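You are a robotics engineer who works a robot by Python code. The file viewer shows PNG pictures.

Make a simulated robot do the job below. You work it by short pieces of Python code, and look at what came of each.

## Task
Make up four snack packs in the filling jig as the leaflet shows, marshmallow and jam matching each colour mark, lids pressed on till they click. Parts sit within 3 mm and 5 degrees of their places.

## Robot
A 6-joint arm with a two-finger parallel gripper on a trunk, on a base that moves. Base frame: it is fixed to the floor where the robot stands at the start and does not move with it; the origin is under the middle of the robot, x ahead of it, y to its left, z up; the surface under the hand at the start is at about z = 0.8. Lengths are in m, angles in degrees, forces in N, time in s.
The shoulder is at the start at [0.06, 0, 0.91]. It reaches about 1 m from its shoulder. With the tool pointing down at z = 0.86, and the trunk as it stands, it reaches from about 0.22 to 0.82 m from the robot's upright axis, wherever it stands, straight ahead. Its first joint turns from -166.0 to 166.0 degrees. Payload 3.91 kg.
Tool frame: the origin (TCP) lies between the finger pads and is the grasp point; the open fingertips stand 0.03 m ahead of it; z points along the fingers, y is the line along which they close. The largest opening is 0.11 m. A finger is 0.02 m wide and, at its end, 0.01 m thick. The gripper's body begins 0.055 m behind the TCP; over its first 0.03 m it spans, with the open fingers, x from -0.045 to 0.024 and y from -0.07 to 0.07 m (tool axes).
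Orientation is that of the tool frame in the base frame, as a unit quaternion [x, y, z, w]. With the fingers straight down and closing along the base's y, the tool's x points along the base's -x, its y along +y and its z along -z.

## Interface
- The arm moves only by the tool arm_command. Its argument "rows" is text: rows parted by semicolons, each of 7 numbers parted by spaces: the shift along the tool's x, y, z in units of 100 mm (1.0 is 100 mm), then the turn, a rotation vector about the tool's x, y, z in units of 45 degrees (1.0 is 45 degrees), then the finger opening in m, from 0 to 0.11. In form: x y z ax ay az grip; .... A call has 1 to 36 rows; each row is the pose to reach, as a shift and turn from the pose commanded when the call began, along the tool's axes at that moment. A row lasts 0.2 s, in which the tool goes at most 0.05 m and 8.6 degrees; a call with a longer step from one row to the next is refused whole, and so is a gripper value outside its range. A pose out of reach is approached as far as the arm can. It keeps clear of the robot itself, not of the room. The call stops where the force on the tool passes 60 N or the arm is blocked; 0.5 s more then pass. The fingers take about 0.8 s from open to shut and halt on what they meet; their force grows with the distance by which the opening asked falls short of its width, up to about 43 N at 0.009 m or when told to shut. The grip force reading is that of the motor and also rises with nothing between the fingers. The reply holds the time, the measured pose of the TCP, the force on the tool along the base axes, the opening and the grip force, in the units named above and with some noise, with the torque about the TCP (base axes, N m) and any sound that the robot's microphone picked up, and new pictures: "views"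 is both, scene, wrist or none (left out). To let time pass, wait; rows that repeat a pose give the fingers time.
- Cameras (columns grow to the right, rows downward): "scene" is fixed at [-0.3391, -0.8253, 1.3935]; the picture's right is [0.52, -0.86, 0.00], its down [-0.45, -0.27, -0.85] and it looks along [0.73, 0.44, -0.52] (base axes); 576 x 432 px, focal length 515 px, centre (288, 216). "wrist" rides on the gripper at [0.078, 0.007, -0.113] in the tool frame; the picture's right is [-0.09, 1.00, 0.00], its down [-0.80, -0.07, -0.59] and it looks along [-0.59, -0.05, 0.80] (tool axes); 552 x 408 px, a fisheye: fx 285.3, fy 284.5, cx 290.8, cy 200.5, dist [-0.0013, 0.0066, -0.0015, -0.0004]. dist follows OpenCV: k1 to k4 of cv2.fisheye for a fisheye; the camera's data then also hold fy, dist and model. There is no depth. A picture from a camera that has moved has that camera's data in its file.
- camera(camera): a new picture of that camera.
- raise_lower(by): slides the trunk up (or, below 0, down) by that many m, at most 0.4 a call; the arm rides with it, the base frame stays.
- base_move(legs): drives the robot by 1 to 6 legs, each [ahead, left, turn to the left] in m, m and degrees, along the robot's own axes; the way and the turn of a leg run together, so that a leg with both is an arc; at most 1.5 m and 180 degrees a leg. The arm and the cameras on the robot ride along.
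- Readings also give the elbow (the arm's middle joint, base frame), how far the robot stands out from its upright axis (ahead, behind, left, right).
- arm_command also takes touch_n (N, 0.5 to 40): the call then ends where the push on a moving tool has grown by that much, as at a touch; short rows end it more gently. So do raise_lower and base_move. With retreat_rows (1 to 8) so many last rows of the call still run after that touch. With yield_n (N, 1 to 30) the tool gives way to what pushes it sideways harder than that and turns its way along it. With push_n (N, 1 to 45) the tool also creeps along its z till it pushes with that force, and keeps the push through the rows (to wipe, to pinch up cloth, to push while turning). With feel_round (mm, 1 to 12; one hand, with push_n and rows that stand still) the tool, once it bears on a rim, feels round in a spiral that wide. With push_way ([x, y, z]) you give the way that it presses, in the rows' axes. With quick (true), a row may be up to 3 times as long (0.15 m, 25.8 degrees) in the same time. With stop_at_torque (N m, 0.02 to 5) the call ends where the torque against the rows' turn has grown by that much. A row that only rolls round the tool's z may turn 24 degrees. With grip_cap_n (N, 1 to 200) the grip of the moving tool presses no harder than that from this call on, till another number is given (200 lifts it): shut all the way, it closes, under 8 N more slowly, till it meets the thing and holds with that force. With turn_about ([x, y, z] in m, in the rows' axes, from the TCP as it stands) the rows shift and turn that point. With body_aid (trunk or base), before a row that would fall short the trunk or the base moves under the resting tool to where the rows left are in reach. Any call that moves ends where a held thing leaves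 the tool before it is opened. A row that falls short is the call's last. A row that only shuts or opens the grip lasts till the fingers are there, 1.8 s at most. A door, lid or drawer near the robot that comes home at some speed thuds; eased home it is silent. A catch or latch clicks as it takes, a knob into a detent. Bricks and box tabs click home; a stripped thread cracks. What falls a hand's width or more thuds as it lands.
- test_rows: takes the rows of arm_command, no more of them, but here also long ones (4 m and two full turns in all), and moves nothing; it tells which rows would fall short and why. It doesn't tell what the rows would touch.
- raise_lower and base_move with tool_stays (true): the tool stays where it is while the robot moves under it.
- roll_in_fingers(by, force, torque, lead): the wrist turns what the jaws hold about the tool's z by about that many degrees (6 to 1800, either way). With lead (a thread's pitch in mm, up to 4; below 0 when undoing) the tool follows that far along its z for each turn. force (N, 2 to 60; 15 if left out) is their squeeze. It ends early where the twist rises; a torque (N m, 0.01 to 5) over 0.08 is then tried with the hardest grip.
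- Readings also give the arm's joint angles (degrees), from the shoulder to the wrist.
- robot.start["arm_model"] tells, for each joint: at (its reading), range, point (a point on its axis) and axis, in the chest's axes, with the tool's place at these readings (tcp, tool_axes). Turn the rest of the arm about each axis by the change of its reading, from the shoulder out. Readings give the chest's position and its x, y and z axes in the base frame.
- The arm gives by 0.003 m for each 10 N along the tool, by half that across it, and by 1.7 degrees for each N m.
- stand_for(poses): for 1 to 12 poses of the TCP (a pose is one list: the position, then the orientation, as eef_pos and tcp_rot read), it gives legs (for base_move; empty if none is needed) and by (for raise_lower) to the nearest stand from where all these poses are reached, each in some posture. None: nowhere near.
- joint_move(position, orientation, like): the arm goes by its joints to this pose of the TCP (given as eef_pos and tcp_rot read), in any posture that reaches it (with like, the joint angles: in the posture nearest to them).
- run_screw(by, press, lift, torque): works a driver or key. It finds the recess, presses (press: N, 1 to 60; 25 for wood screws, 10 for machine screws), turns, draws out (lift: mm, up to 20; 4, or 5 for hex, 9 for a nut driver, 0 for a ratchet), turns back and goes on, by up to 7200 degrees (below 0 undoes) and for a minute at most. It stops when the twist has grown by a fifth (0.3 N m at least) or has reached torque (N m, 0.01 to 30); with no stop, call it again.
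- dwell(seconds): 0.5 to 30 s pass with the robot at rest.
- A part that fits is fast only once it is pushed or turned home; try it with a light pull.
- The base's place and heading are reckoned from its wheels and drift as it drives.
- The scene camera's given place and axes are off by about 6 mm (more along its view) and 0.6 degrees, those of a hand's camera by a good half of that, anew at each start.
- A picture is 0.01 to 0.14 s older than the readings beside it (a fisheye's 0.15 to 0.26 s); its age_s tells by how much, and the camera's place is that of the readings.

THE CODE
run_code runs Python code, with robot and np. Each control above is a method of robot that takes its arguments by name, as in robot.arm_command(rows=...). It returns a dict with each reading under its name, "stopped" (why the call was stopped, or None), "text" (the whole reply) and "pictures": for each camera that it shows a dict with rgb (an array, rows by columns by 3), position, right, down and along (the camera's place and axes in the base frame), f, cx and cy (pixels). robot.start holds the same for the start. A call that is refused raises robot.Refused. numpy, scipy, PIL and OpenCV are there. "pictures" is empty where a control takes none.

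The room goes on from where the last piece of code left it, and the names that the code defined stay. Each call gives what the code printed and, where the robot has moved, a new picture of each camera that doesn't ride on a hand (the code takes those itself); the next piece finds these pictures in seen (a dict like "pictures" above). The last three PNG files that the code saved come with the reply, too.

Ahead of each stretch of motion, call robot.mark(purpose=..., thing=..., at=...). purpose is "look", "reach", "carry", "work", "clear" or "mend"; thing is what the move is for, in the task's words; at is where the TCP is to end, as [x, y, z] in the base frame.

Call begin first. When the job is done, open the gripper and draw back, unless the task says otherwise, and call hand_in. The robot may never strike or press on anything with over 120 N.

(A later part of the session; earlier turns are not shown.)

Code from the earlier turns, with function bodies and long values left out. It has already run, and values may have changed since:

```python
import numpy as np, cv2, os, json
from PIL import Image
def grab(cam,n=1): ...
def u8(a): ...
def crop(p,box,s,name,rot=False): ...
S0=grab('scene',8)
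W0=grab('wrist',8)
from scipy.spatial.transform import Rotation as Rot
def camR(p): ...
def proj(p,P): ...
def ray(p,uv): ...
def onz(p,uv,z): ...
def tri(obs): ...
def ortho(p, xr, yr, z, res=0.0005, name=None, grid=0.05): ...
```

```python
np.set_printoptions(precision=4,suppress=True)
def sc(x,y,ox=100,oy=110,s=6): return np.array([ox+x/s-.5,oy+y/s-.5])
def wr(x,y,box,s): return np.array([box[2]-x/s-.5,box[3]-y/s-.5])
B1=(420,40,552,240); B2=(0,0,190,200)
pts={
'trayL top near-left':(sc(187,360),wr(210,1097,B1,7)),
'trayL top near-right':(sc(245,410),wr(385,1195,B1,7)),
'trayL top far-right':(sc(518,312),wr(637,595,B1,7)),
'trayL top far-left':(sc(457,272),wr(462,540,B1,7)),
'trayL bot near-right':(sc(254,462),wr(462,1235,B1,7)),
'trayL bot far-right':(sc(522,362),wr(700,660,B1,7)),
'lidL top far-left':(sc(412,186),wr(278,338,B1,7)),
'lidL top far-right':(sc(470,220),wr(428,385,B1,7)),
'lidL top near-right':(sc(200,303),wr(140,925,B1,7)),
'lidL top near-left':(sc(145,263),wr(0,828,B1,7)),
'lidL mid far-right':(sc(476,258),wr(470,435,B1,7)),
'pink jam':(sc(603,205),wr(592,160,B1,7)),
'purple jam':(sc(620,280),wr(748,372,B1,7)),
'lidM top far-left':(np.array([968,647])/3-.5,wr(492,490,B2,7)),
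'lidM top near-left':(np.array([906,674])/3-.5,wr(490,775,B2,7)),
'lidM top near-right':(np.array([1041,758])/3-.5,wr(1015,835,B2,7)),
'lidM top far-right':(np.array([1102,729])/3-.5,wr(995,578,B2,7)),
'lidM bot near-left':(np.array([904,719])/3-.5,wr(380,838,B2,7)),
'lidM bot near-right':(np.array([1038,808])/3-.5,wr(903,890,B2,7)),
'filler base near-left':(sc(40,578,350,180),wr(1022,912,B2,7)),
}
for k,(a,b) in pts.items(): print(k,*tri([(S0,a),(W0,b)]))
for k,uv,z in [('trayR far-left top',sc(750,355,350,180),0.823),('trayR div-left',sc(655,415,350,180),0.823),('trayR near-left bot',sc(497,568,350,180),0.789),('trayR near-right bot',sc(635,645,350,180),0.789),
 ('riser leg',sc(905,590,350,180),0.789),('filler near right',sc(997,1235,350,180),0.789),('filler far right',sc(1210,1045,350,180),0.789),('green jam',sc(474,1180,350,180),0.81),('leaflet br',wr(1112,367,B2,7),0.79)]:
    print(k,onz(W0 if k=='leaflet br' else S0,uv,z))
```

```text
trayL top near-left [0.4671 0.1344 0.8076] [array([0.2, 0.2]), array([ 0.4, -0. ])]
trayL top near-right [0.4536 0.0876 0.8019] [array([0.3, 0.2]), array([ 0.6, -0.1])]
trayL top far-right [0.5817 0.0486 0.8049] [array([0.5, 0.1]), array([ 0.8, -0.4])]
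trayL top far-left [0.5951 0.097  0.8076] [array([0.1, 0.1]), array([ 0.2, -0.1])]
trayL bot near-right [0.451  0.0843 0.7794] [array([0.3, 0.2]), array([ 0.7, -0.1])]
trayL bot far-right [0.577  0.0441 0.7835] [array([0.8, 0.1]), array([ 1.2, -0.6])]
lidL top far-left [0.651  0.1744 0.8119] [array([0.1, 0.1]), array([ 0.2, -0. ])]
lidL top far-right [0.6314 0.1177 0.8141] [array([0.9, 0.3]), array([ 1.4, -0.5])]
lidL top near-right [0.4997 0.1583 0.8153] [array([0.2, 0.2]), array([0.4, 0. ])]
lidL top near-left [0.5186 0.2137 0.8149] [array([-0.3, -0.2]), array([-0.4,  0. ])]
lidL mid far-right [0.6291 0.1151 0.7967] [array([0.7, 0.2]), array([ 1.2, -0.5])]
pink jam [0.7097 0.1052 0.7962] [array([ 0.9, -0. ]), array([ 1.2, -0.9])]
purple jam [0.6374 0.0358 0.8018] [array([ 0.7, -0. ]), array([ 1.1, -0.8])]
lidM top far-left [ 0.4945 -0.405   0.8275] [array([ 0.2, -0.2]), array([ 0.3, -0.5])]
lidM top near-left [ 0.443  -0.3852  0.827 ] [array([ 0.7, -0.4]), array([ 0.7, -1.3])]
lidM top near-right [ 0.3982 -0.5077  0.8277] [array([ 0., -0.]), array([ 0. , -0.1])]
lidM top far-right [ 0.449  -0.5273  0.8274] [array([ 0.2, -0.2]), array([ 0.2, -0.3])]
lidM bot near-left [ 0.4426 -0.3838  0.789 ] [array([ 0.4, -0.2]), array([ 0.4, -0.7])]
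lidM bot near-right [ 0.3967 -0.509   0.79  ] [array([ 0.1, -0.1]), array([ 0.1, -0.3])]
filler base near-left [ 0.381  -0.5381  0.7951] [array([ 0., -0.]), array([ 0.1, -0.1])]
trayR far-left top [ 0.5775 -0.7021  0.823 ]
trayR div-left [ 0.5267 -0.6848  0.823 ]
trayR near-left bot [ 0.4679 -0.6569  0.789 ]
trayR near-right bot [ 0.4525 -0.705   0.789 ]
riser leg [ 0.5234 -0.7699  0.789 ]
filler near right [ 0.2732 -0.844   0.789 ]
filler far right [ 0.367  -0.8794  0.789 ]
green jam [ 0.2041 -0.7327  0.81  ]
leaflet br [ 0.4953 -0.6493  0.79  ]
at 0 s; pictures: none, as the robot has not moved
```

```python
TH=np.radians(-20.5)
def UV(P):
    P=np.asarray(P); return np.stack([P[...,0]*np.cos(TH)+P[...,1]*np.sin(TH),-P[...,0]*np.sin(TH)+P[...,1]*np.cos(TH),P[...,2]],-1)
def XY(Q):
    Q=np.asarray(Q,float); return np.stack([Q[...,0]*np.cos(TH)-Q[...,1]*np.sin(TH),Q[...,0]*np.sin(TH)+Q[...,1]*np.cos(TH),Q[...,2]],-1)
R0=Rot.from_quat([0,1,0,0])
def Rdown(yaw): return Rot.from_euler('z',yaw,degrees=True)*R0
for k,uv in [('purple',sc(965,112)),('yellow',sc(1020,148)),('green',sc(1115,177)),('pink',sc(1240,245))]:
    for z in (0.805,0.82): 
        P=onz(S0,uv,z); print(k,z,P,UV(P),np.hypot(*P[:2]))
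for k,uv,z in [('box corner',np.array([355,905])/3,0.68),('box corner',np.array([355,905])/3,0.62),('table corner',sc(47,355),0.785),('table edge',np.array([1228,1290])/3,0.79)]:
    P=onz(S0,uv,z); print(k,P,UV(P))
q=Rdown(-20.5).as_quat().tolist()
poses=[[0.88,0.02,0.84]+q,[0.88,0.02,0.90]+q,[0.52,-0.695,0.84]+q,[0.52,-0.695,0.98]+q,[0.2,-0.733,0.84]+q,[0.57,0.17,0.85]+q,[0.36,-0.24,0.83]+q,[0.32,-0.34,0.83]+q]
r=robot.stand_for(poses=poses); print(r['text'])
for ps in poses: print(ps[:3],robot.stand_for(poses=[ps])['text'])
```

```text
purple 0.805 [0.8796 0.0123 0.805 ] [0.8196 0.3195 0.805 ] 0.8796870966994709
purple 0.82 [ 0.8485 -0.0091  0.82  ] [0.798  0.2886 0.82  ] 0.8485876248427312
yellow 0.805 [ 0.8543 -0.0374  0.805 ] [0.8133 0.2641 0.805 ] 0.855137134042333
yellow 0.82 [ 0.8239 -0.0575  0.82  ] [0.7919 0.2347 0.82  ] 0.8259036924941919
green 0.805 [ 0.8476 -0.0966  0.805 ] [0.8278 0.2064 0.805 ] 0.8530952069198545
green 0.82 [ 0.8174 -0.1152  0.82  ] [0.8059 0.1784 0.82  ] 0.8254354170802986
pink 0.805 [ 0.8095 -0.1877  0.805 ] [0.8239 0.1077 0.805 ] 0.8309500495651457
pink 0.82 [ 0.7802 -0.204   0.82  ] [0.8022 0.0822 0.82  ] 0.8064147525991455
box corner [ 0.1821 -0.0945  0.68  ] [ 0.2036 -0.0248  0.68  ]
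box corner [ 0.2259 -0.0331  0.62  ] [0.2232 0.0481 0.62  ]
table corner [0.4698 0.2295 0.785 ] [0.3597 0.3795 0.785 ]
table edge [ 0.12   -0.7368  0.79  ] [ 0.3705 -0.6481  0.79  ]
legs: [[0.225, -0.225, 0.0]]
by: -0.1
[0.88, 0.02, 0.84] legs: [[0.225, 0.0, 0.0]]
by: 0.0
[0.88, 0.02, 0.9] legs: [[0.225, 0.0, 0.0]]
by: 0.0
[0.52, -0.695, 0.84] legs: [[0.075, -0.225, 0.0]]
by: 0.0
[0.52, -0.695, 0.98] legs: [[0.15, -0.225, 0.0]]
by: 0.0
[0.2, -0.733, 0.84] legs: [[0.0, -0.15, 0.0]]
by: 0.0
[0.57, 0.17, 0.85] legs: []
by: 0.0
[0.36, -0.24, 0.83] legs: []
by: 0.0
[0.32, -0.34, 0.83] legs: []
by: 0.0
at 0 s; pictures: scene
```

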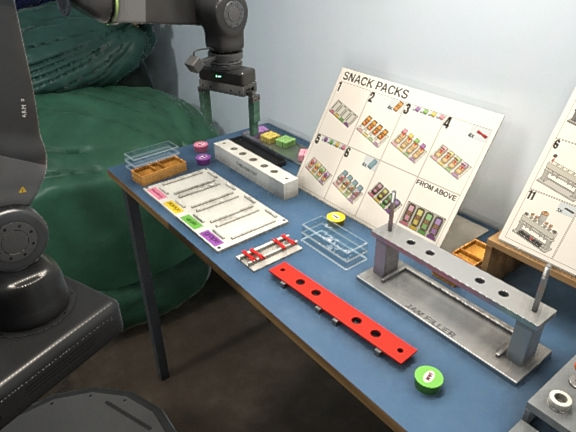

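```python
class St: pass
st=St(); st.p=np.array([0.4848,-0.1863,1.0159]); st.R=Rot.from_quat([0,1,0,0]); st.g=0.11
def rowstr(poses,p0=None,R0_=None):
    p0=st.p if p0 is None else p0; R_=st.R if R0_ is None else R0_
    out=[]
    for p,R,g in poses:
        d=R_.inv().apply(np.asarray(p)-p0)*10; a=(R_.inv()*R).as_rotvec(degrees=True)/45
        out.append(' '.join('%.5f'%v for v in list(d)+list(a))+' %.4f'%g)
    return '; '.join(out)
sh=np.array([0.10,-0.07,0])
for P,yaw in [([0.88,0.015,0.82],-20),([0.88,0.015,0.90],-20),([0.88,0.015,0.95],-20),([0.52,-0.695,0.83],-20),([0.52,-0.695,1.0],-20),([0.52,-0.695,1.05],-20),([0.2,-0.733,0.82],-20),([0.32,-0.34,0.82],70),([0.32,-0.34,0.82],-110),([0.37,-0.13,0.82],-20),([0.37,-0.13,0.95],-20),([0.57,0.17,0.85],-20)]:
    print(P,yaw,robot.test_rows(rows=rowstr([(np.array(P)-sh,Rdown(yaw),0.08)]))['text'])
for uv in [(20,880),(0,860)]:
    for z in (0.62,0.66,0.7,0.73): print(uv,z,onz(S0,np.array(uv)/3,z))
```

```text
[0.88, 0.015, 0.82] -20 every row is in reach
[0.88, 0.015, 0.9] -20 every row is in reach
[0.88, 0.015, 0.95] -20 every row is in reach
[0.52, -0.695, 0.83] -20 every row is in reach
[0.52, -0.695, 1.0] -20 every row is in reach
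[0.52, -0.695, 1.05] -20 would fall short: row 1 (row 1: joint 3, 5 at its end (1 is at the shoulder); short by 0.011 m and 0.0 degrees; the last pose is in reach with the trunk moved by 0.05 m; with body_aid the robot looks for a place from which the rows are in reach)
[0.2, -0.733, 0.82] -20 every row is in reach
[0.32, -0.34, 0.82] 70 every row is in reach
[0.32, -0.34, 0.82] -110 every row is in reach
[0.37, -0.13, 0.82] -20 every row is in reach
[0.37, -0.13, 0.95] -20 would fall short: row 1 (row 1: the arm would meet the robot's body; short by 0.009 m and 1.0 degrees; the last pose is in reach with the trunk moved by -0.05 m; with body_aid the robot looks for a place from which the rows are in reach)
[0.57, 0.17, 0.85] -20 every row is in reach
(20, 880) 0.62 [0.1125 0.21   0.62  ]
(20, 880) 0.66 [0.0892 0.1564 0.66  ]
(20, 880) 0.7 [0.0658 0.1029 0.7   ]
(20, 880) 0.73 [0.0483 0.0627 0.73  ]
(0, 860) 0.62 [0.1192 0.2456 0.62  ]
(0, 860) 0.66 [0.0955 0.1902 0.66  ]
(0, 860) 0.7 [0.0718 0.1348 0.7   ]
(0, 860) 0.73 [0.054  0.0933 0.73  ]
at 0 s; pictures: scene
```

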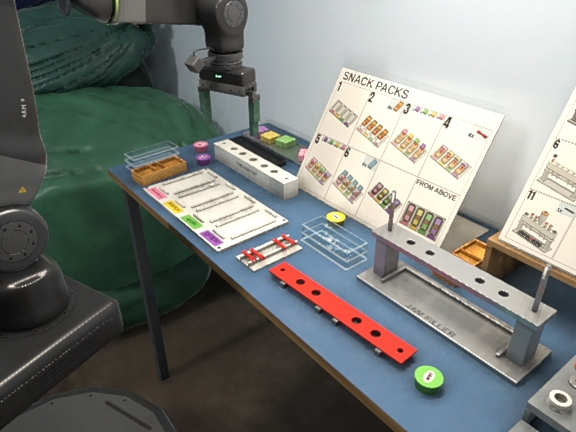

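```python
LOG=[]
def show(r,keys=('t','eef_pos','tcp_rot','contact_force','wrist_torque','grip_width','grasp_force')):
    print('stopped:',r['stopped'],'|',' '.join('%s=%s'%(k,r.get(k)) for k in keys))
    extra=[l for l in r['text'].split('\n') if not any(l.startswith(k) for k in ('t:','eef_pos','tcp_rot','contact_force','wrist_torque','grip_width','grasp_force','joint angles','elbow','trunk travel','robot x','stands out','chest'))]
    if extra: print('   ',extra)
robot.mark(purpose='reach',thing='trays',at=[0.585,-0.256,1.016])
r=robot.base_move(legs=[[0.10,-0.07,0]])
print(r['text'])
W1=grab('wrist',6); S1=grab('scene',4)
print({k:v for k,v in W1.items() if k!='rgb'})
crop(W1,(0,0,552,408),2.6,'a.png',True)
crop(W1,(0,100,200,380),5,'b.png',True)
```

```text
t: 1.6
eef_pos: [0.5838, -0.2569, 1.0154]
tcp_rot: [0.001, 1.0, 0.001, -0.001]
contact_force: [0.1, 0.0, -0.9]
wrist_torque: [0.0, -0.02, -0.01]
grip_width: 0.1098
grasp_force: 0.0
joint angles: [15.6, 21.4, 0.0, 77.7, 0.0, 80.9, -15.6]
elbow: [0.2665, -0.1022, 1.3278]
trunk travel left (down, up): [-0.325, 0.215]
robot x, y, heading: [0.1003, -0.0692, -0.2]
stands out: [0.545, 0.28, 0.28, 0.28]
chest position: [0.1, -0.0717, 0.9107]
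chest axes: [[1.0, -0.002, -0.0009], [0.002, 1.0, 0.0005], [0.0009, -0.0005, 1.0]]
{'position': array([ 0.5046, -0.2519,  1.1293]), 'right': array([0.09  , 0.9959, 0.0022]), 'down': array([ 0.8021, -0.0738,  0.5926]), 'along': array([ 0.5903, -0.0516, -0.8055]), 'f': 285.3, 'cx': 290.8, 'cy': 200.5, 'fy': 284.5, 'dist': array([-0.0013,  0.0066, -0.0015, -0.0004]), 'model': 'fisheye', 'age_s': 0.198}
at 2 s; pictures: scene, a.png, b.png
```

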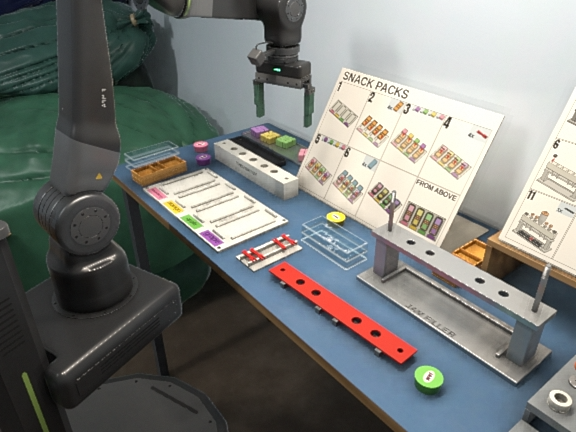

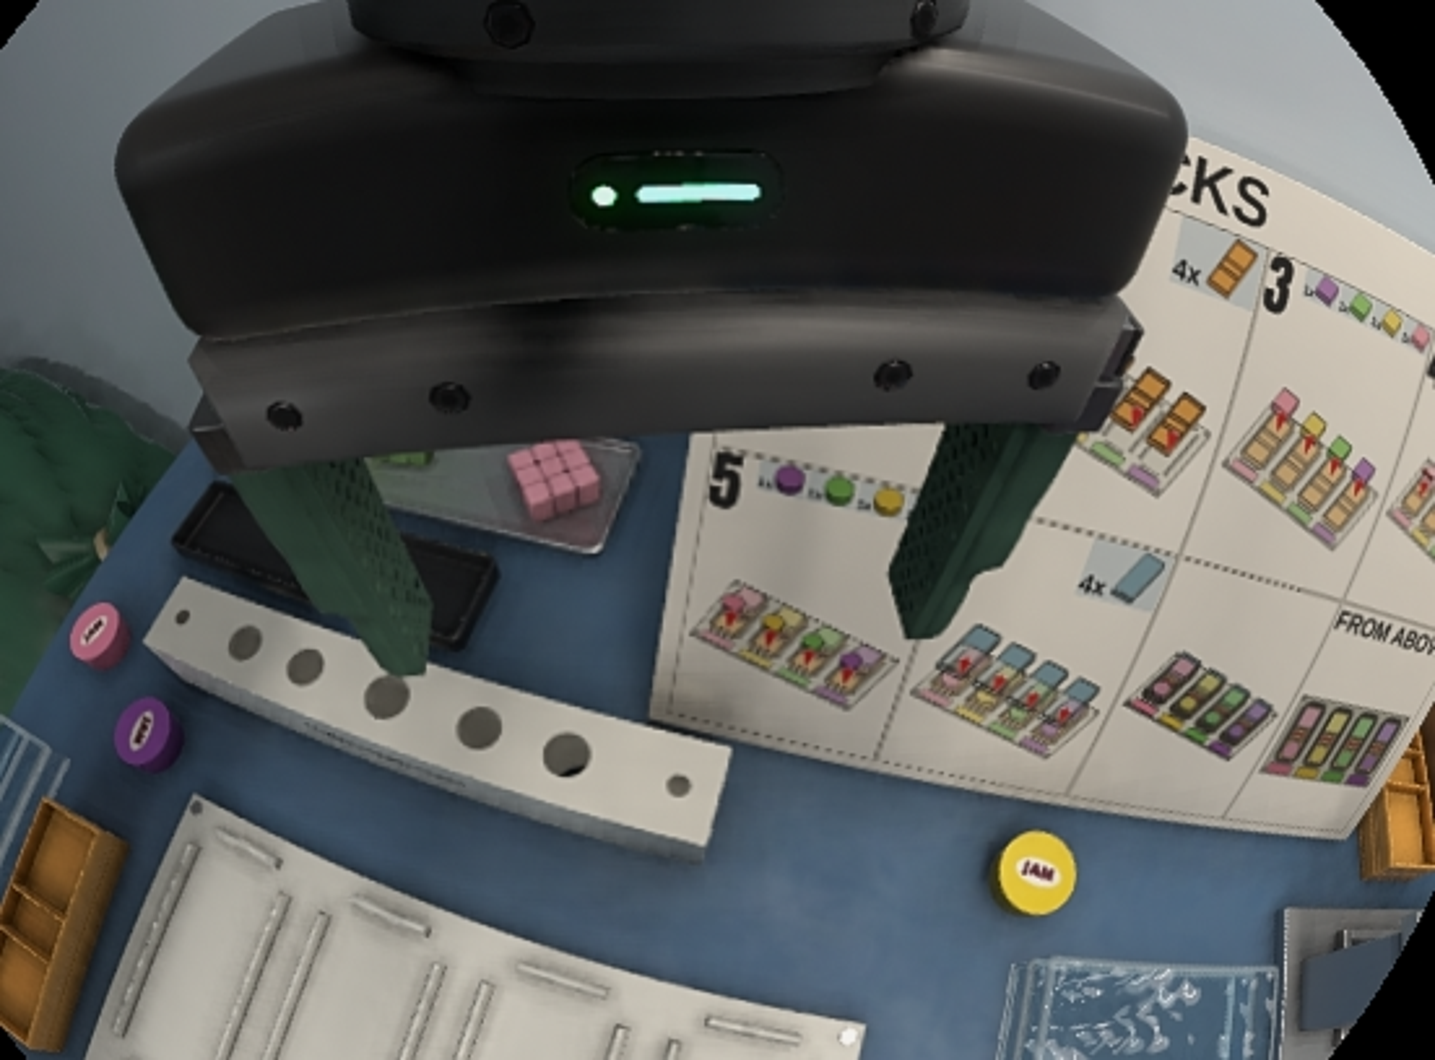

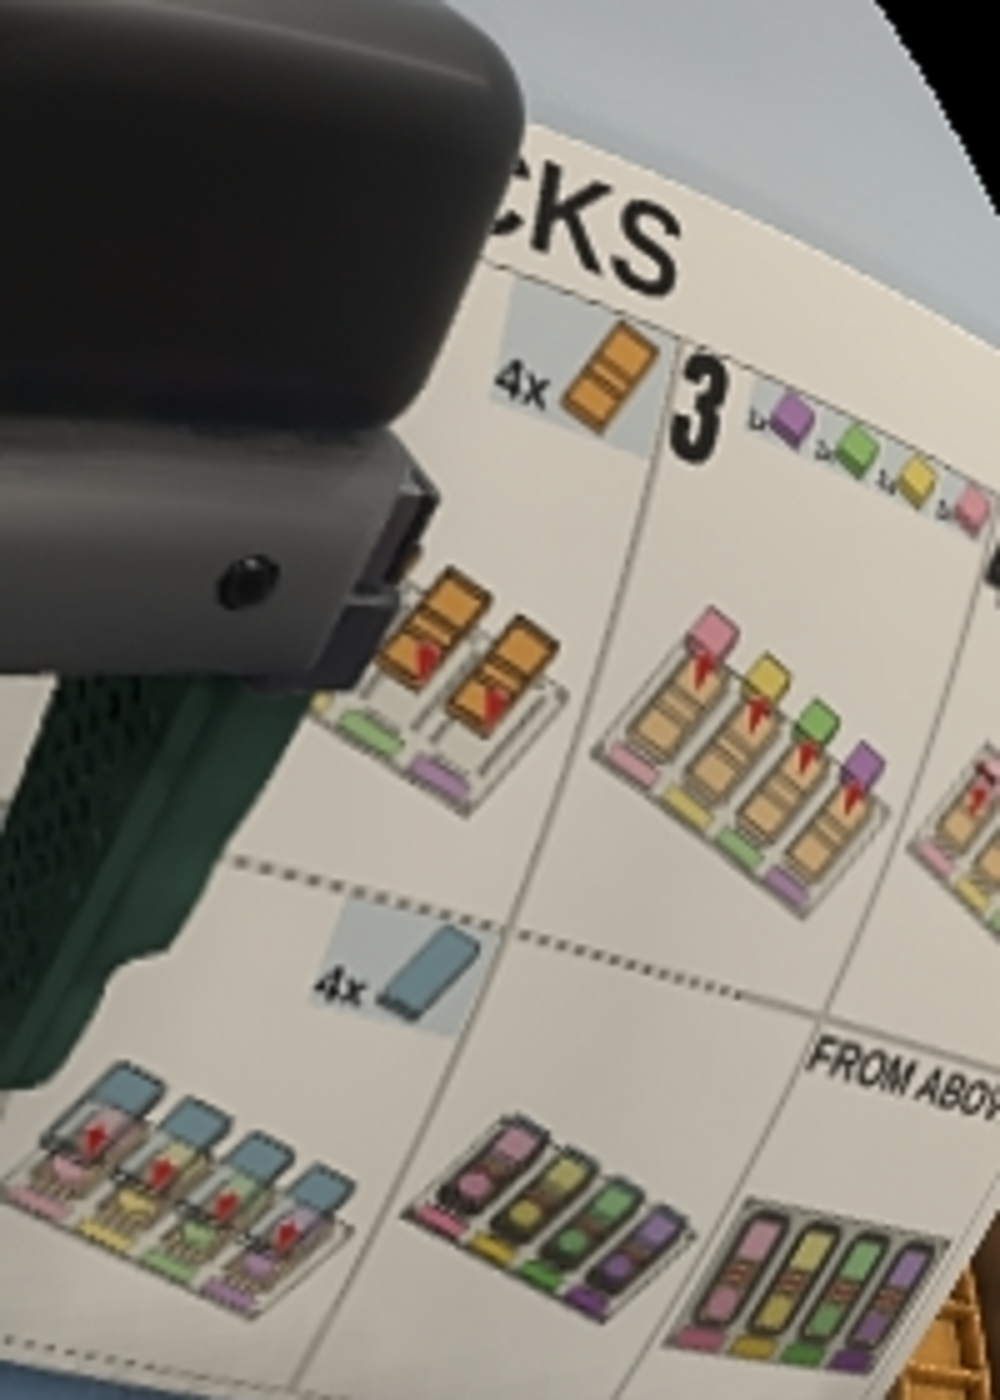

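```python
rs=[robot.camera(camera='wrist') for _ in range(8)]
print(rs[0].keys())
for r in rs:
    p=r['pictures']['wrist']; print(p['position'],p['right'],p['along'],r.get('eef_pos'), p['rgb'].mean())
a=rs[0]['pictures']['wrist']['rgb'].astype(float); b=rs[1]['pictures']['wrist']['rgb'].astype(float); print(np.std(a-b))
print(repr(rs[0]['pictures']['wrist']['position'].tolist()))
p=robot.start['pictures']; print(p.keys())
print(os.listdir('.'))
```

```text
dict_keys(['stopped', 'text', 'taken', 'pictures'])
[ 0.5046 -0.2519  1.1293] [0.09   0.9959 0.0022] [ 0.5903 -0.0516 -0.8055] None 84.99452525575448
[ 0.5046 -0.2519  1.1293] [0.09   0.9959 0.0022] [ 0.5903 -0.0516 -0.8055] None 102.29836098086578
[ 0.5046 -0.2519  1.1293] [0.09   0.9959 0.0022] [ 0.5903 -0.0516 -0.8055] None 100.20574914748508
[ 0.5046 -0.2519  1.1293] [0.09   0.9959 0.0022] [ 0.5903 -0.0516 -0.8055] None 96.86128427820404
[ 0.5046 -0.2519  1.1293] [0.09   0.9959 0.0022] [ 0.5903 -0.0516 -0.8055] None 94.37364130434783
[ 0.5046 -0.2519  1.1293] [0.09   0.9959 0.0022] [ 0.5903 -0.0516 -0.8055] None 94.63016689163588
[ 0.5046 -0.2519  1.1293] [0.09   0.9959 0.0022] [ 0.5903 -0.0516 -0.8055] None 95.62940910059676
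[ 0.5046 -0.2519  1.1293] [0.09   0.9959 0.0022] [ 0.5903 -0.0516 -0.8055] None 94.87621660983234
9.669167603190623
[0.5046, -0.2519, 1.1293]
dict_keys(['scene', 'wrist'])
['now.json', '.link', 's0.png', '.new', 'a.png', '.mark', 'c.png', '.shown', 'printed.txt', 'w0.png', 'pics', 'b.png']
at 2 s; pictures: none, as the robot has not moved
```

```python
from scipy.spatial.transform import Slerp
st.p=np.array([0.5836,-0.2575,1.016]); st.R=Rot.from_quat([0,1,0,0]); st.g=0.11
CAMT=np.array([0.078,0.007,-0.113])
def path(wps,vmax=0.22,wmax=38,acc=0.5,blend=0.03,gwin=(0,1)):
    """wps: list of (p,R,g). Rounded corners, eased speed; returns poses for rows of 0.2 s"""
    pts=[(st.p,st.R,st.g)]+[(np.array(p,float),R,g) for p,R,g in wps]
    n=len(pts); P=np.array([q[0] for q in pts]); G=np.array([q[2] for q in pts])
    RV=np.array([(pts[0][1].inv()*q[1]).as_rotvec() for q in pts])
    for i in range(1,n):   # keep turns continuous
        a=np.linalg.norm(RV[i])
        if a>1e-6:
            alt=RV[i]*(1-2*np.pi/a)
            if np.linalg.norm(alt-RV[i-1])<np.linalg.norm(RV[i]-RV[i-1]): RV[i]=alt
    k=vmax/np.radians(wmax)
    X=np.hstack([P,RV,G[:,None]])
    L=np.array([max(np.linalg.norm(P[i+1]-P[i]),k*np.linalg.norm(RV[i+1]-RV[i]),1e-5) for i in range(n-1)])
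    s=np.r_[0,np.cumsum(L)]
    def at(u):
        for i in range(1,n-1):
            b=min(blend,L[i-1]*0.5,L[i]*0.5)
            if abs(u-s[i])<b:
                t=(u-s[i]+b)/(2*b); A=X[i]+(X[i-1]-X[i])*b/L[i-1]; B=X[i]+(X[i+1]-X[i])*b/L[i]
                return (1-t)**2*A+2*t*(1-t)*X[i]+t*t*B
        return np.array([np.interp(u,s,X[:,j]) for j in range(7)])
    S=s[-1]; v=min(vmax,np.sqrt(S*acc)); ta=v/acc; T=S/v+ta
    N=max(1,int(np.ceil(T/0.2))); out=[]
    for i in range(1,N+1):
        t=T*i/N
        u=0.5*acc*t*t if t<ta else (S-0.5*acc*(T-t)**2 if t>T-ta else v*(t-ta/2))
        x=at(min(u,S)); out.append((x[:3],pts[0][1]*Rot.from_rotvec(x[3:6]),float(np.clip(x[6],0,0.11))))
    return out
def send(poses,**kw):
    r=robot.arm_command(rows=rowstr(poses),**kw)
    if r['stopped'] is None: st.p,st.R,st.g=np.array(poses[-1][0]),poses[-1][1],poses[-1][2]
    else:
        st.p=np.array(r['eef_pos']); st.R=Rot.from_quat(r['tcp_rot']); st.g=poses[-1][2]
    st.r=r; LOG.append((st.p.copy(),st.R,r['eef_pos'],r['tcp_rot'],r['stopped']))
    show(r); print('    cmd',st.p,'meas-cmd mm',np.round((np.array(r['eef_pos'])-st.p)*1000,1),'rot err',np.round((Rot.from_quat(r['tcp_rot'])*st.R.inv()).as_rotvec(degrees=True),2))
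    return r
def go(wps,test=True,pk={},**kw):
    poses=path(wps,**pk)
    if len(poses)>36: raise ValueError('too long %d'%len(poses))
    if test:
        t=robot.test_rows(rows=rowstr(poses))['text']
        if 'every row is in reach' not in t: raise ValueError(t)
    return send(poses,**kw)
VIEWS={}
def look(name,n=5):
    p=grab('wrist',n); p['cmd_p']=st.p.copy(); p['cmd_R']=st.R; p['eef']=np.array(st.r['eef_pos']); p['q']=st.r['tcp_rot']; p['g']=st.r['grip_width']; VIEWS[name]=p
    print(name,'cam-derived tcp - cmd (mm)',np.round((p['position']-st.R.apply(CAMT)-st.p)*1000,1)); return p
robot.mark(purpose='reach',thing='tray (top of the left stack)',at=[0.524,0.092,0.835])
go([([0.53,0.03,0.96],Rdown(-14),0.075),([0.524,0.092,0.905],Rdown(-16.6),0.07)],pk=dict(blend=0.05))
W2=look('t1h'); crop(W2,(0,0,552,408),2.6,'a.png',True); crop(W2,(170,0,420,200),6,'b.png',True)
```

```text
stopped: None | t=4.6 eef_pos=[0.5239, 0.0933, 0.9068] tcp_rot=[0.144, 0.99, -0.001, -0.002] contact_force=[-0.3, -0.2, -0.5] wrist_torque=[-0.01, -0.02, 0.01] grip_width=0.0702 grasp_force=0.0
    ["joints allow a turn about the tool's z of: [120.0, -220.0]"]
    cmd [0.524 0.092 0.905] meas-cmd mm [-0.1  1.3  1.8] rot err [-0.08  0.24  0.05]
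t1h cam-derived tcp - cmd (mm) [-1.   1.7  0.2]
at 5 s; pictures: scene, a.png, b.png
```

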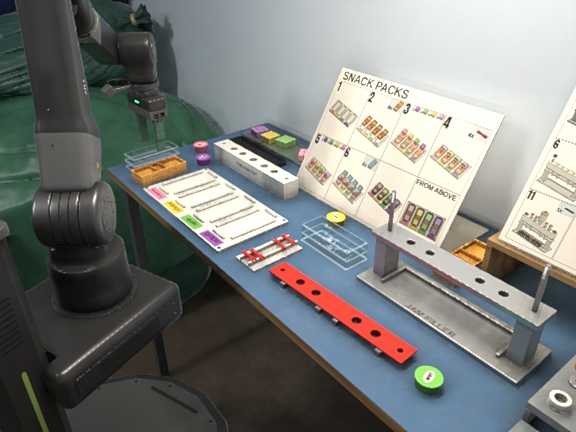

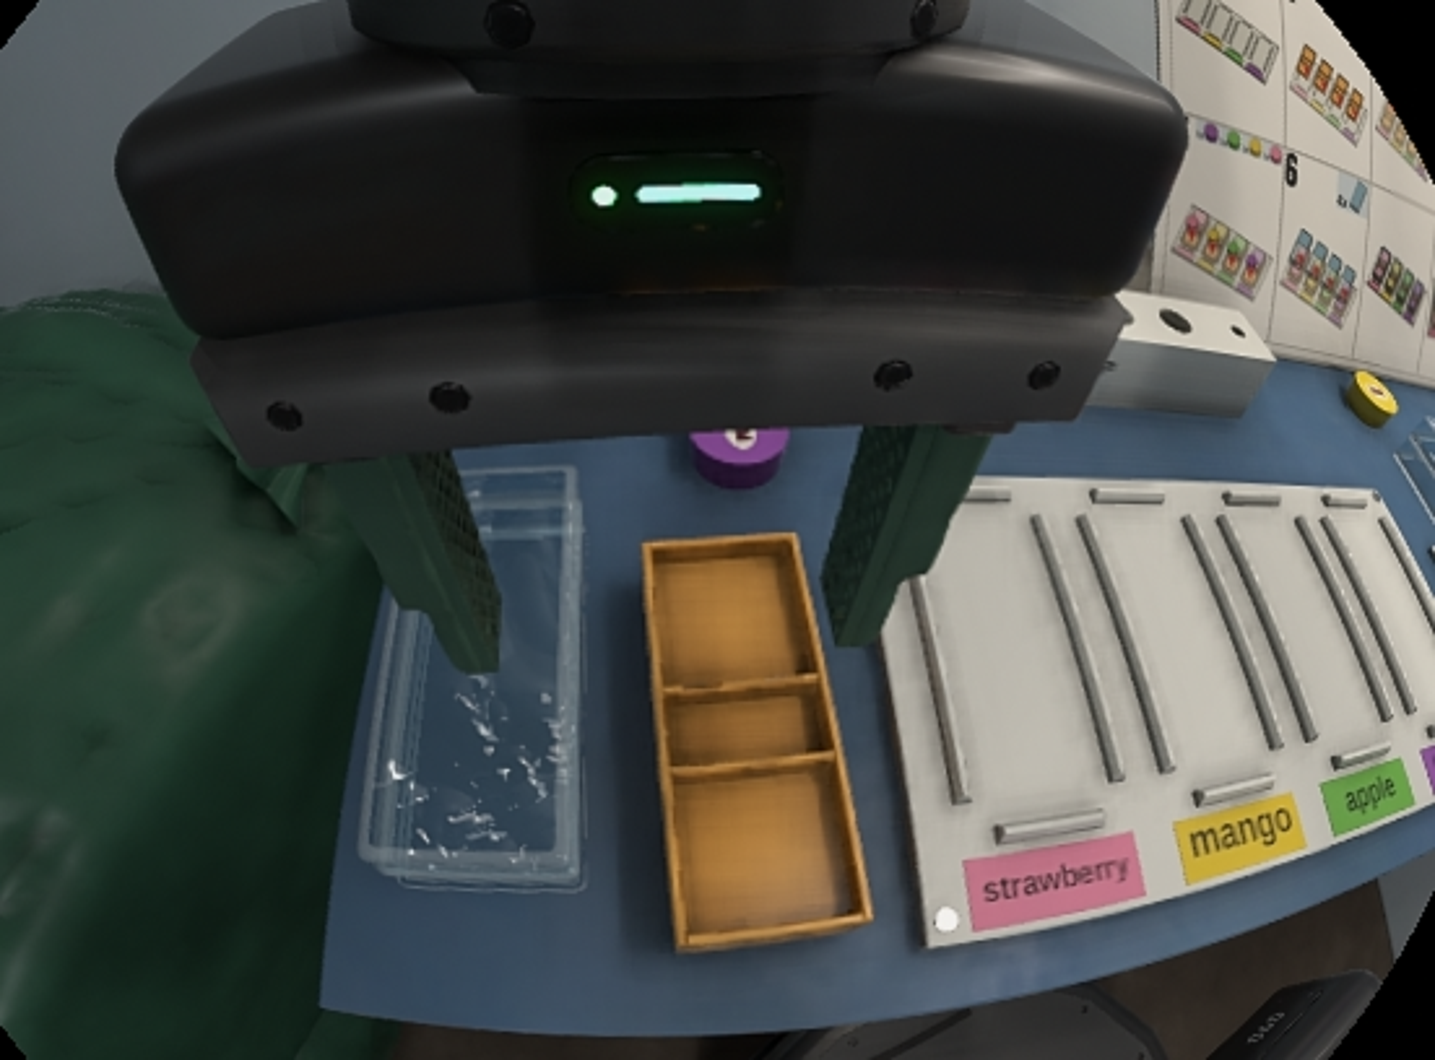

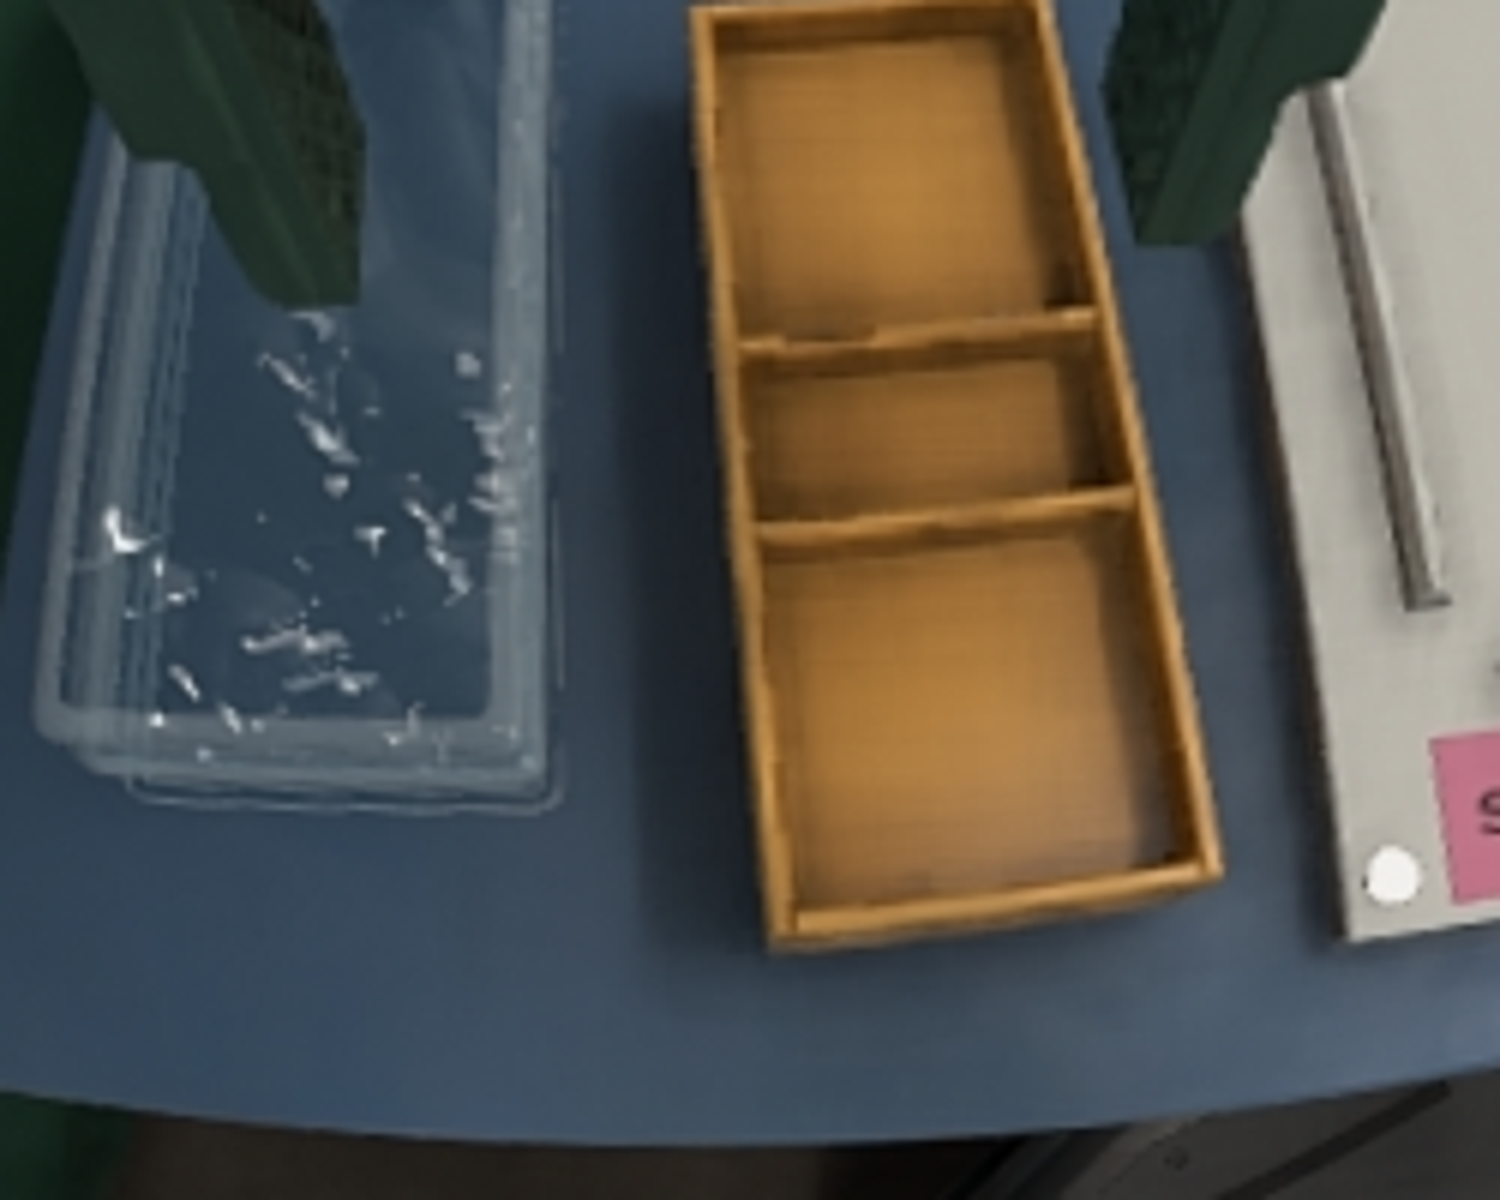

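```python
import pickle
def pose_of(p):
    return p['position'],camR(p)
# nominal camera in tool frame from the start (tool was exactly [0,1,0,0])
RC0=R0.inv().as_matrix()@camR(W0); U_,_,V_=np.linalg.svd(RC0); RC0=U_@V_
print(RC0.T)
for p,q in [(W1,[0.001,1,0.001,-0.001]),(W2,W2['q'])]:
    print(Rot.from_matrix((Rot.from_quat(q).inv().as_matrix()@camR(p))@RC0.T).as_rotvec(degrees=True))
def toolcam(p,t=CAMT,R=None):
    R=RC0 if R is None else R
    q=dict(p); q['position']=np.array(t); q['right'],q['down'],q['along']=R[:,0],R[:,1],R[:,2]; return q
def zoom(p,c,h,s,marks=[],gain=1.0,gridstep=5):
    # unrotated crop about pixel c, with pixel ticks
    x0,y0=int(round(c[0]))-h,int(round(c[1]))-h
    M=np.array([[s,0,-(x0-0.5)*s-0.5],[0,s,-(y0-0.5)*s-0.5]],float)
    im=cv2.warpAffine(u8(p['rgb']*gain),M,(2*h*s,2*h*s),flags=cv2.INTER_CUBIC)
    for v in range(-(-x0//gridstep)*gridstep,x0+2*h,gridstep):
        j=int((v-x0+.5)*s); cv2.line(im,(j,0),(j,6),(255,255,0),1)
        if v%(2*gridstep)==0: cv2.putText(im,str(v),(j-12,18),0,0.4,(255,255,0),1)
    for v in range(-(-y0//gridstep)*gridstep,y0+2*h,gridstep):
        j=int((v-y0+.5)*s); cv2.line(im,(0,j),(6,j),(255,255,0),1)
        if v%(2*gridstep)==0: cv2.putText(im,str(v),(8,j+4),0,0.4,(255,255,0),1)
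    for m in marks:
        cv2.drawMarker(im,(int(round((m[0]-x0+.5)*s-.5)),int(round((m[1]-y0+.5)*s-.5))),(255,0,0),cv2.MARKER_CROSS,9,1)
    return im
def tile(ims,n,name):
    while len(ims)%n: ims=ims+[np.zeros_like(ims[0])]
    Image.fromarray(np.vstack([np.hstack(ims[i:i+n]) for i in range(0,len(ims),n)])).save(name)
ims=[]
for p,g in [(W0,0.1098),(W2,0.0702)]:
    for sg in (-1,1):
        pts=np.array([[x,sg*(g/2+t),0.03] for x in (-0.01,0.01) for t in (0,0.01)]+[[0.01,sg*g/2,0],[-0.01,sg*g/2,0]])
        uv=proj(toolcam(p),pts); print(np.round(uv,1).tolist())
        ims.append(zoom(p,uv[:4].mean(0)+[0,8],30,11,uv,gain=1.8))
tile(ims,2,'a.png')
```

```text
[[-0.088   0.9961 -0.0012]
 [-0.8011 -0.0715 -0.5942]
 [-0.592  -0.0513  0.8043]]
[ 0.0488 -0.0061  0.0012]
[ 0.0219 -0.0454  0.0762]
[[203.2, 184.3], [188.5, 185.7], [194.9, 155.9], [179.6, 157.8], [178.6, 184.0], [189.8, 215.0]]
[[382.9, 170.8], [398.3, 169.9], [385.5, 140.6], [401.8, 140.1], [402.8, 166.9], [397.8, 200.4]]
[[233.7, 181.5], [218.0, 182.9], [227.1, 152.2], [210.5, 154.0], [215.5, 180.4], [224.6, 212.7]]
[[350.9, 172.7], [367.3, 171.7], [351.6, 142.2], [369.0, 141.3], [363.3, 169.1], [361.1, 203.2]]
at 5 s; pictures: a.png
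```

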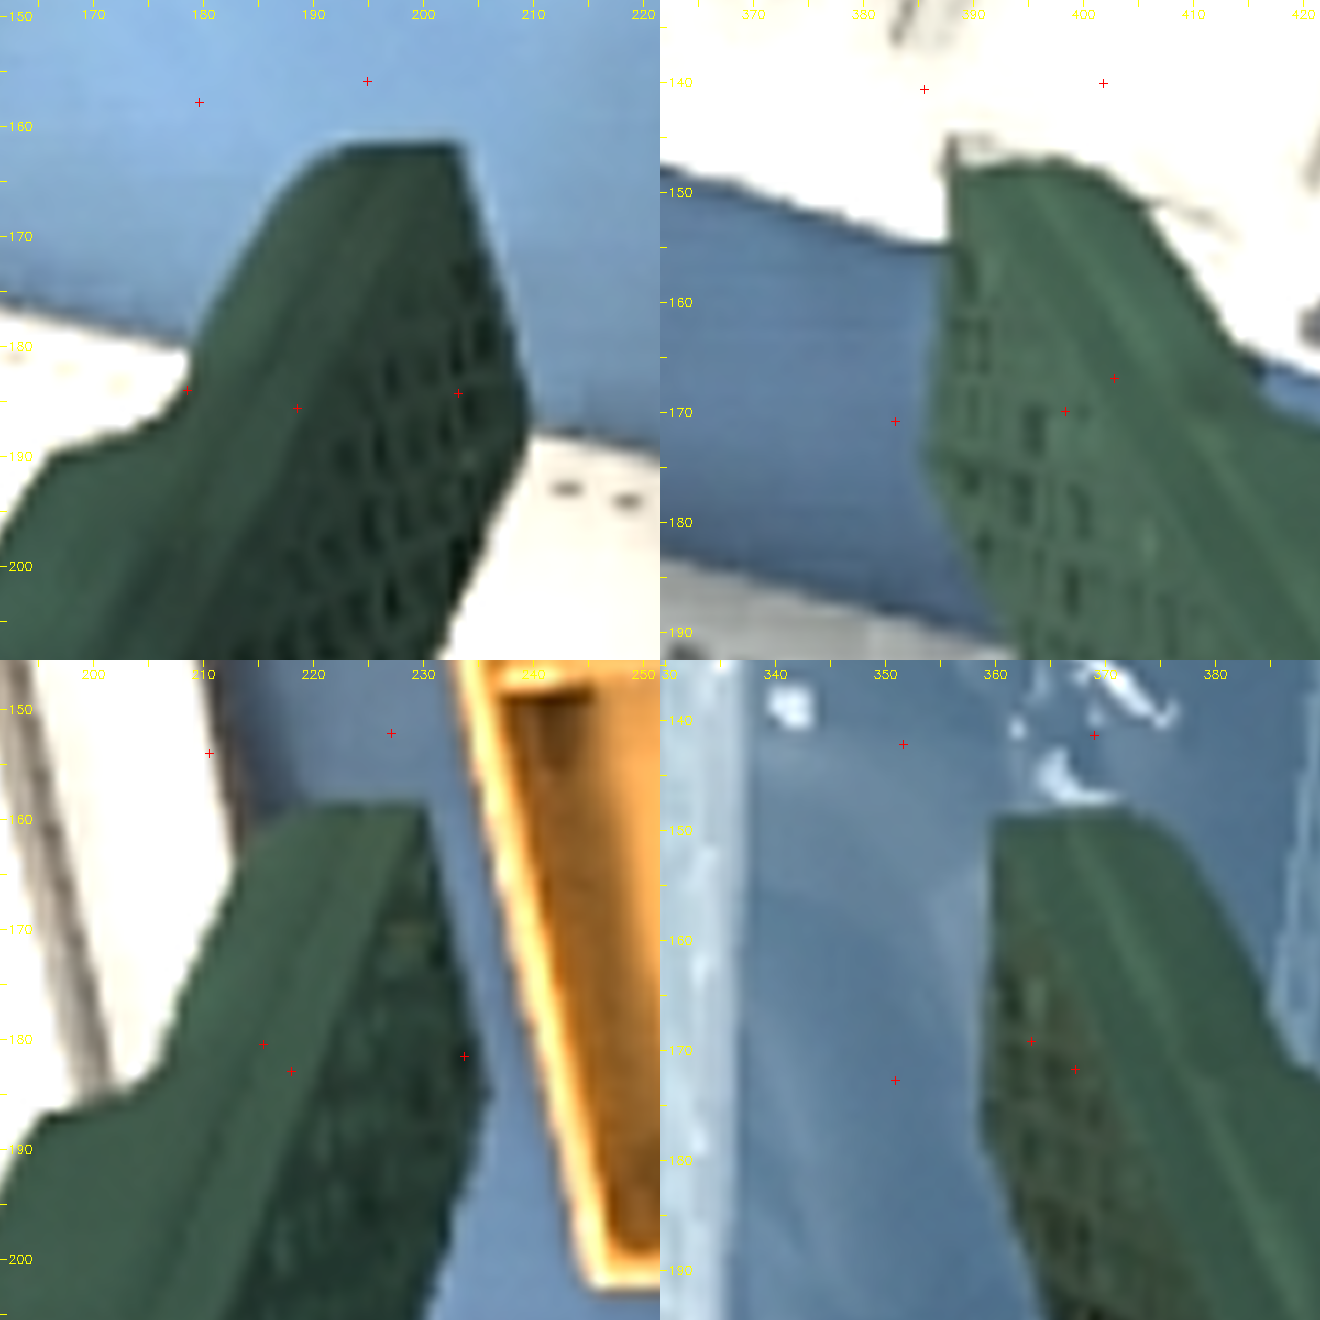

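```python
W2b=grab('wrist',5); print(W2b['position'],W2b['age_s'],W2['position'],W2['age_s'])
ims=[]
for p,g in [(W2,0.0702),(W2b,0.0702)]:
    for sg in (-1,1):
        pts=np.array([[x,sg*(g/2+t),0.03] for x in (-0.01,0.01) for t in (0,0.01)])
        uv=proj(toolcam(p),pts)
        ims.append(zoom(p,uv[:4].mean(0)+[0,8],30,8,uv,gain=1.8))
tile(ims,2,'a.png')
ims=[]
for p,tcp in [(S0,np.array([0.4825,-0.187,1.016])),(S1,np.array([0.583,-0.258,1.016]))]:
    pts=np.array([tcp+[x,sg*(0.055+t),-0.03] for x in (-0.01,0.01) for t in (0,0.01) for sg in (-1,1)])
    uv=proj(p,pts); ims.append(zoom(p,uv.mean(0)+[0,-12],40,9,uv,gain=1.3))
tile(ims,2,'b.png')
```

```text
[0.4503 0.1227 1.0182] 0.191 [0.4503 0.1227 1.0182] 0.191
at 5 s; pictures: a.png, b.png
```

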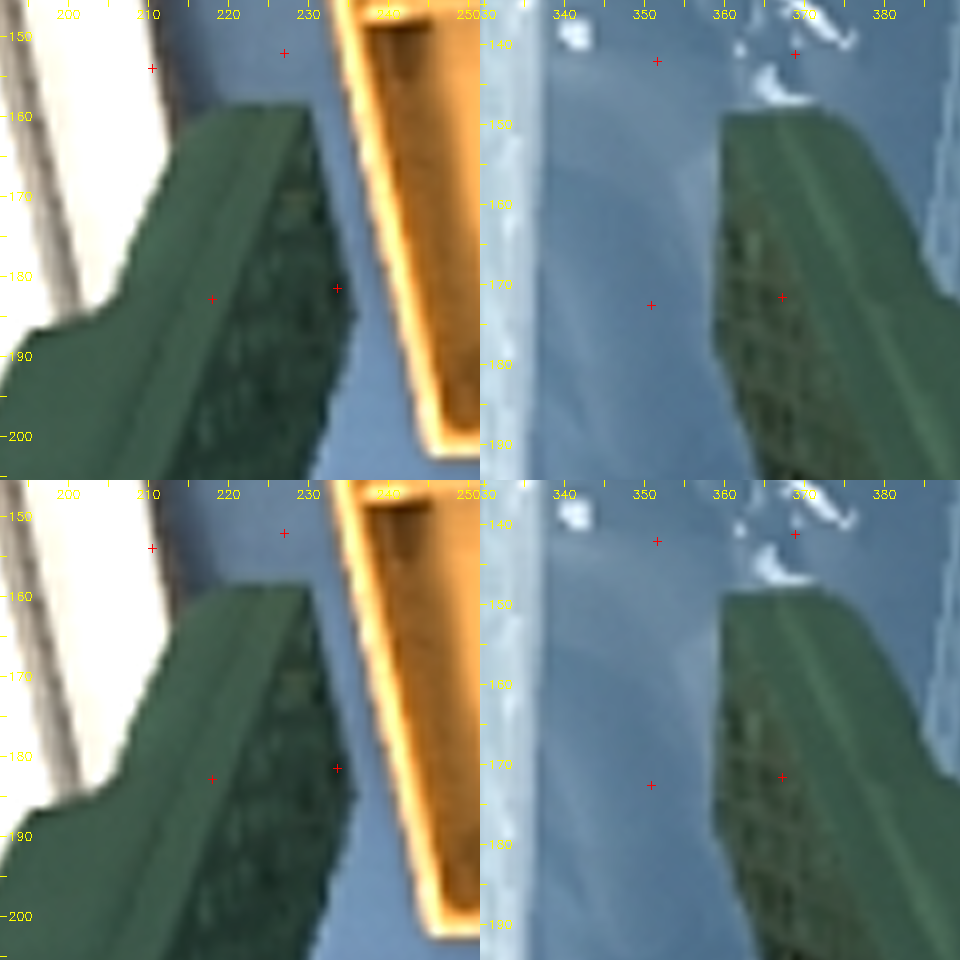

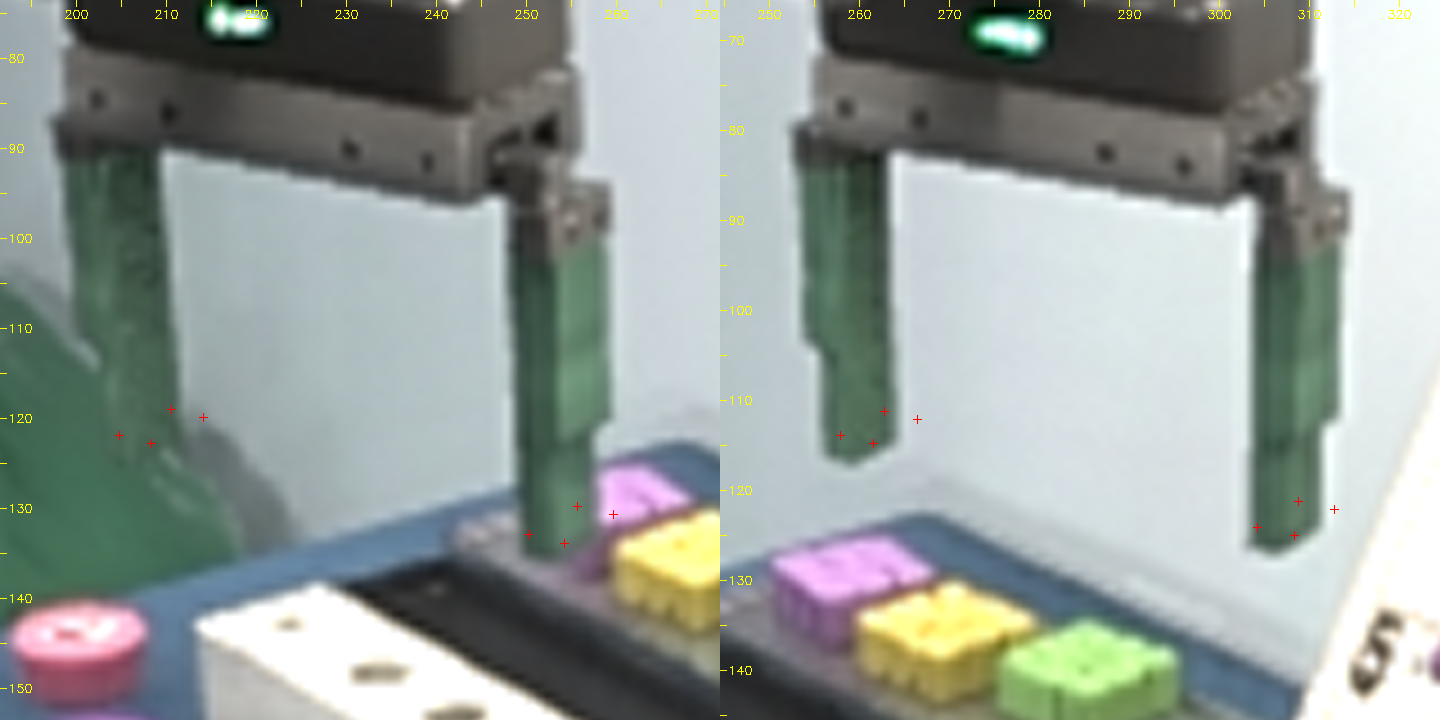

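```python
r=robot.dwell(seconds=0.5); st.r=r; show(r)
W2c=look('t1h'); print(W2c['position'],W2c['age_s'])
ims=[]
for p,g in [(W2,0.0702),(W2c,0.0702)]:
    for sg in (-1,1):
        pts=np.array([[x,sg*(g/2+t),0.03] for x in (-0.01,0.01) for t in (0,0.01)])
        uv=proj(toolcam(p),pts)
        ims.append(zoom(p,uv[:4].mean(0)+[0,8],30,11,uv,gain=1.8))
tile(ims,2,'a.png')
g1=cv2.cvtColor(u8(W2['rgb']),cv2.COLOR_RGB2GRAY).astype(np.float32); g2=cv2.cvtColor(u8(W2c['rgb']),cv2.COLOR_RGB2GRAY).astype(np.float32)
for b in [(40,40,180,130),(220,30,330,130),(20,230,100,330)]:
    print(cv2.phaseCorrelate(g1[b[1]:b[3],b[0]:b[2]],g2[b[1]:b[3],b[0]:b[2]]))
```

```text
stopped: None | t=5.1 eef_pos=[0.5242, 0.0933, 0.907] tcp_rot=[0.144, 0.99, 0.0, -0.004] contact_force=[-0.2, 0.6, -0.4] wrist_torque=[-0.02, -0.03, 0.0] grip_width=0.0702 grasp_force=0.1
    ['mean force: [-0.01, 0.09, 0.02]']
t1h cam-derived tcp - cmd (mm) [-0.5  1.6  0.6]
[0.4508 0.1226 1.0186] 0.201
((-0.6081592194168337, 0.21333936765277173), 0.9456924782858954)
((-0.8894820389623561, 0.2227701886373552), 0.8801577889124552)
((-0.7983482252670981, 1.2620186601503391), 0.9743387117385864)
at 5 s; pictures: scene, a.png
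```

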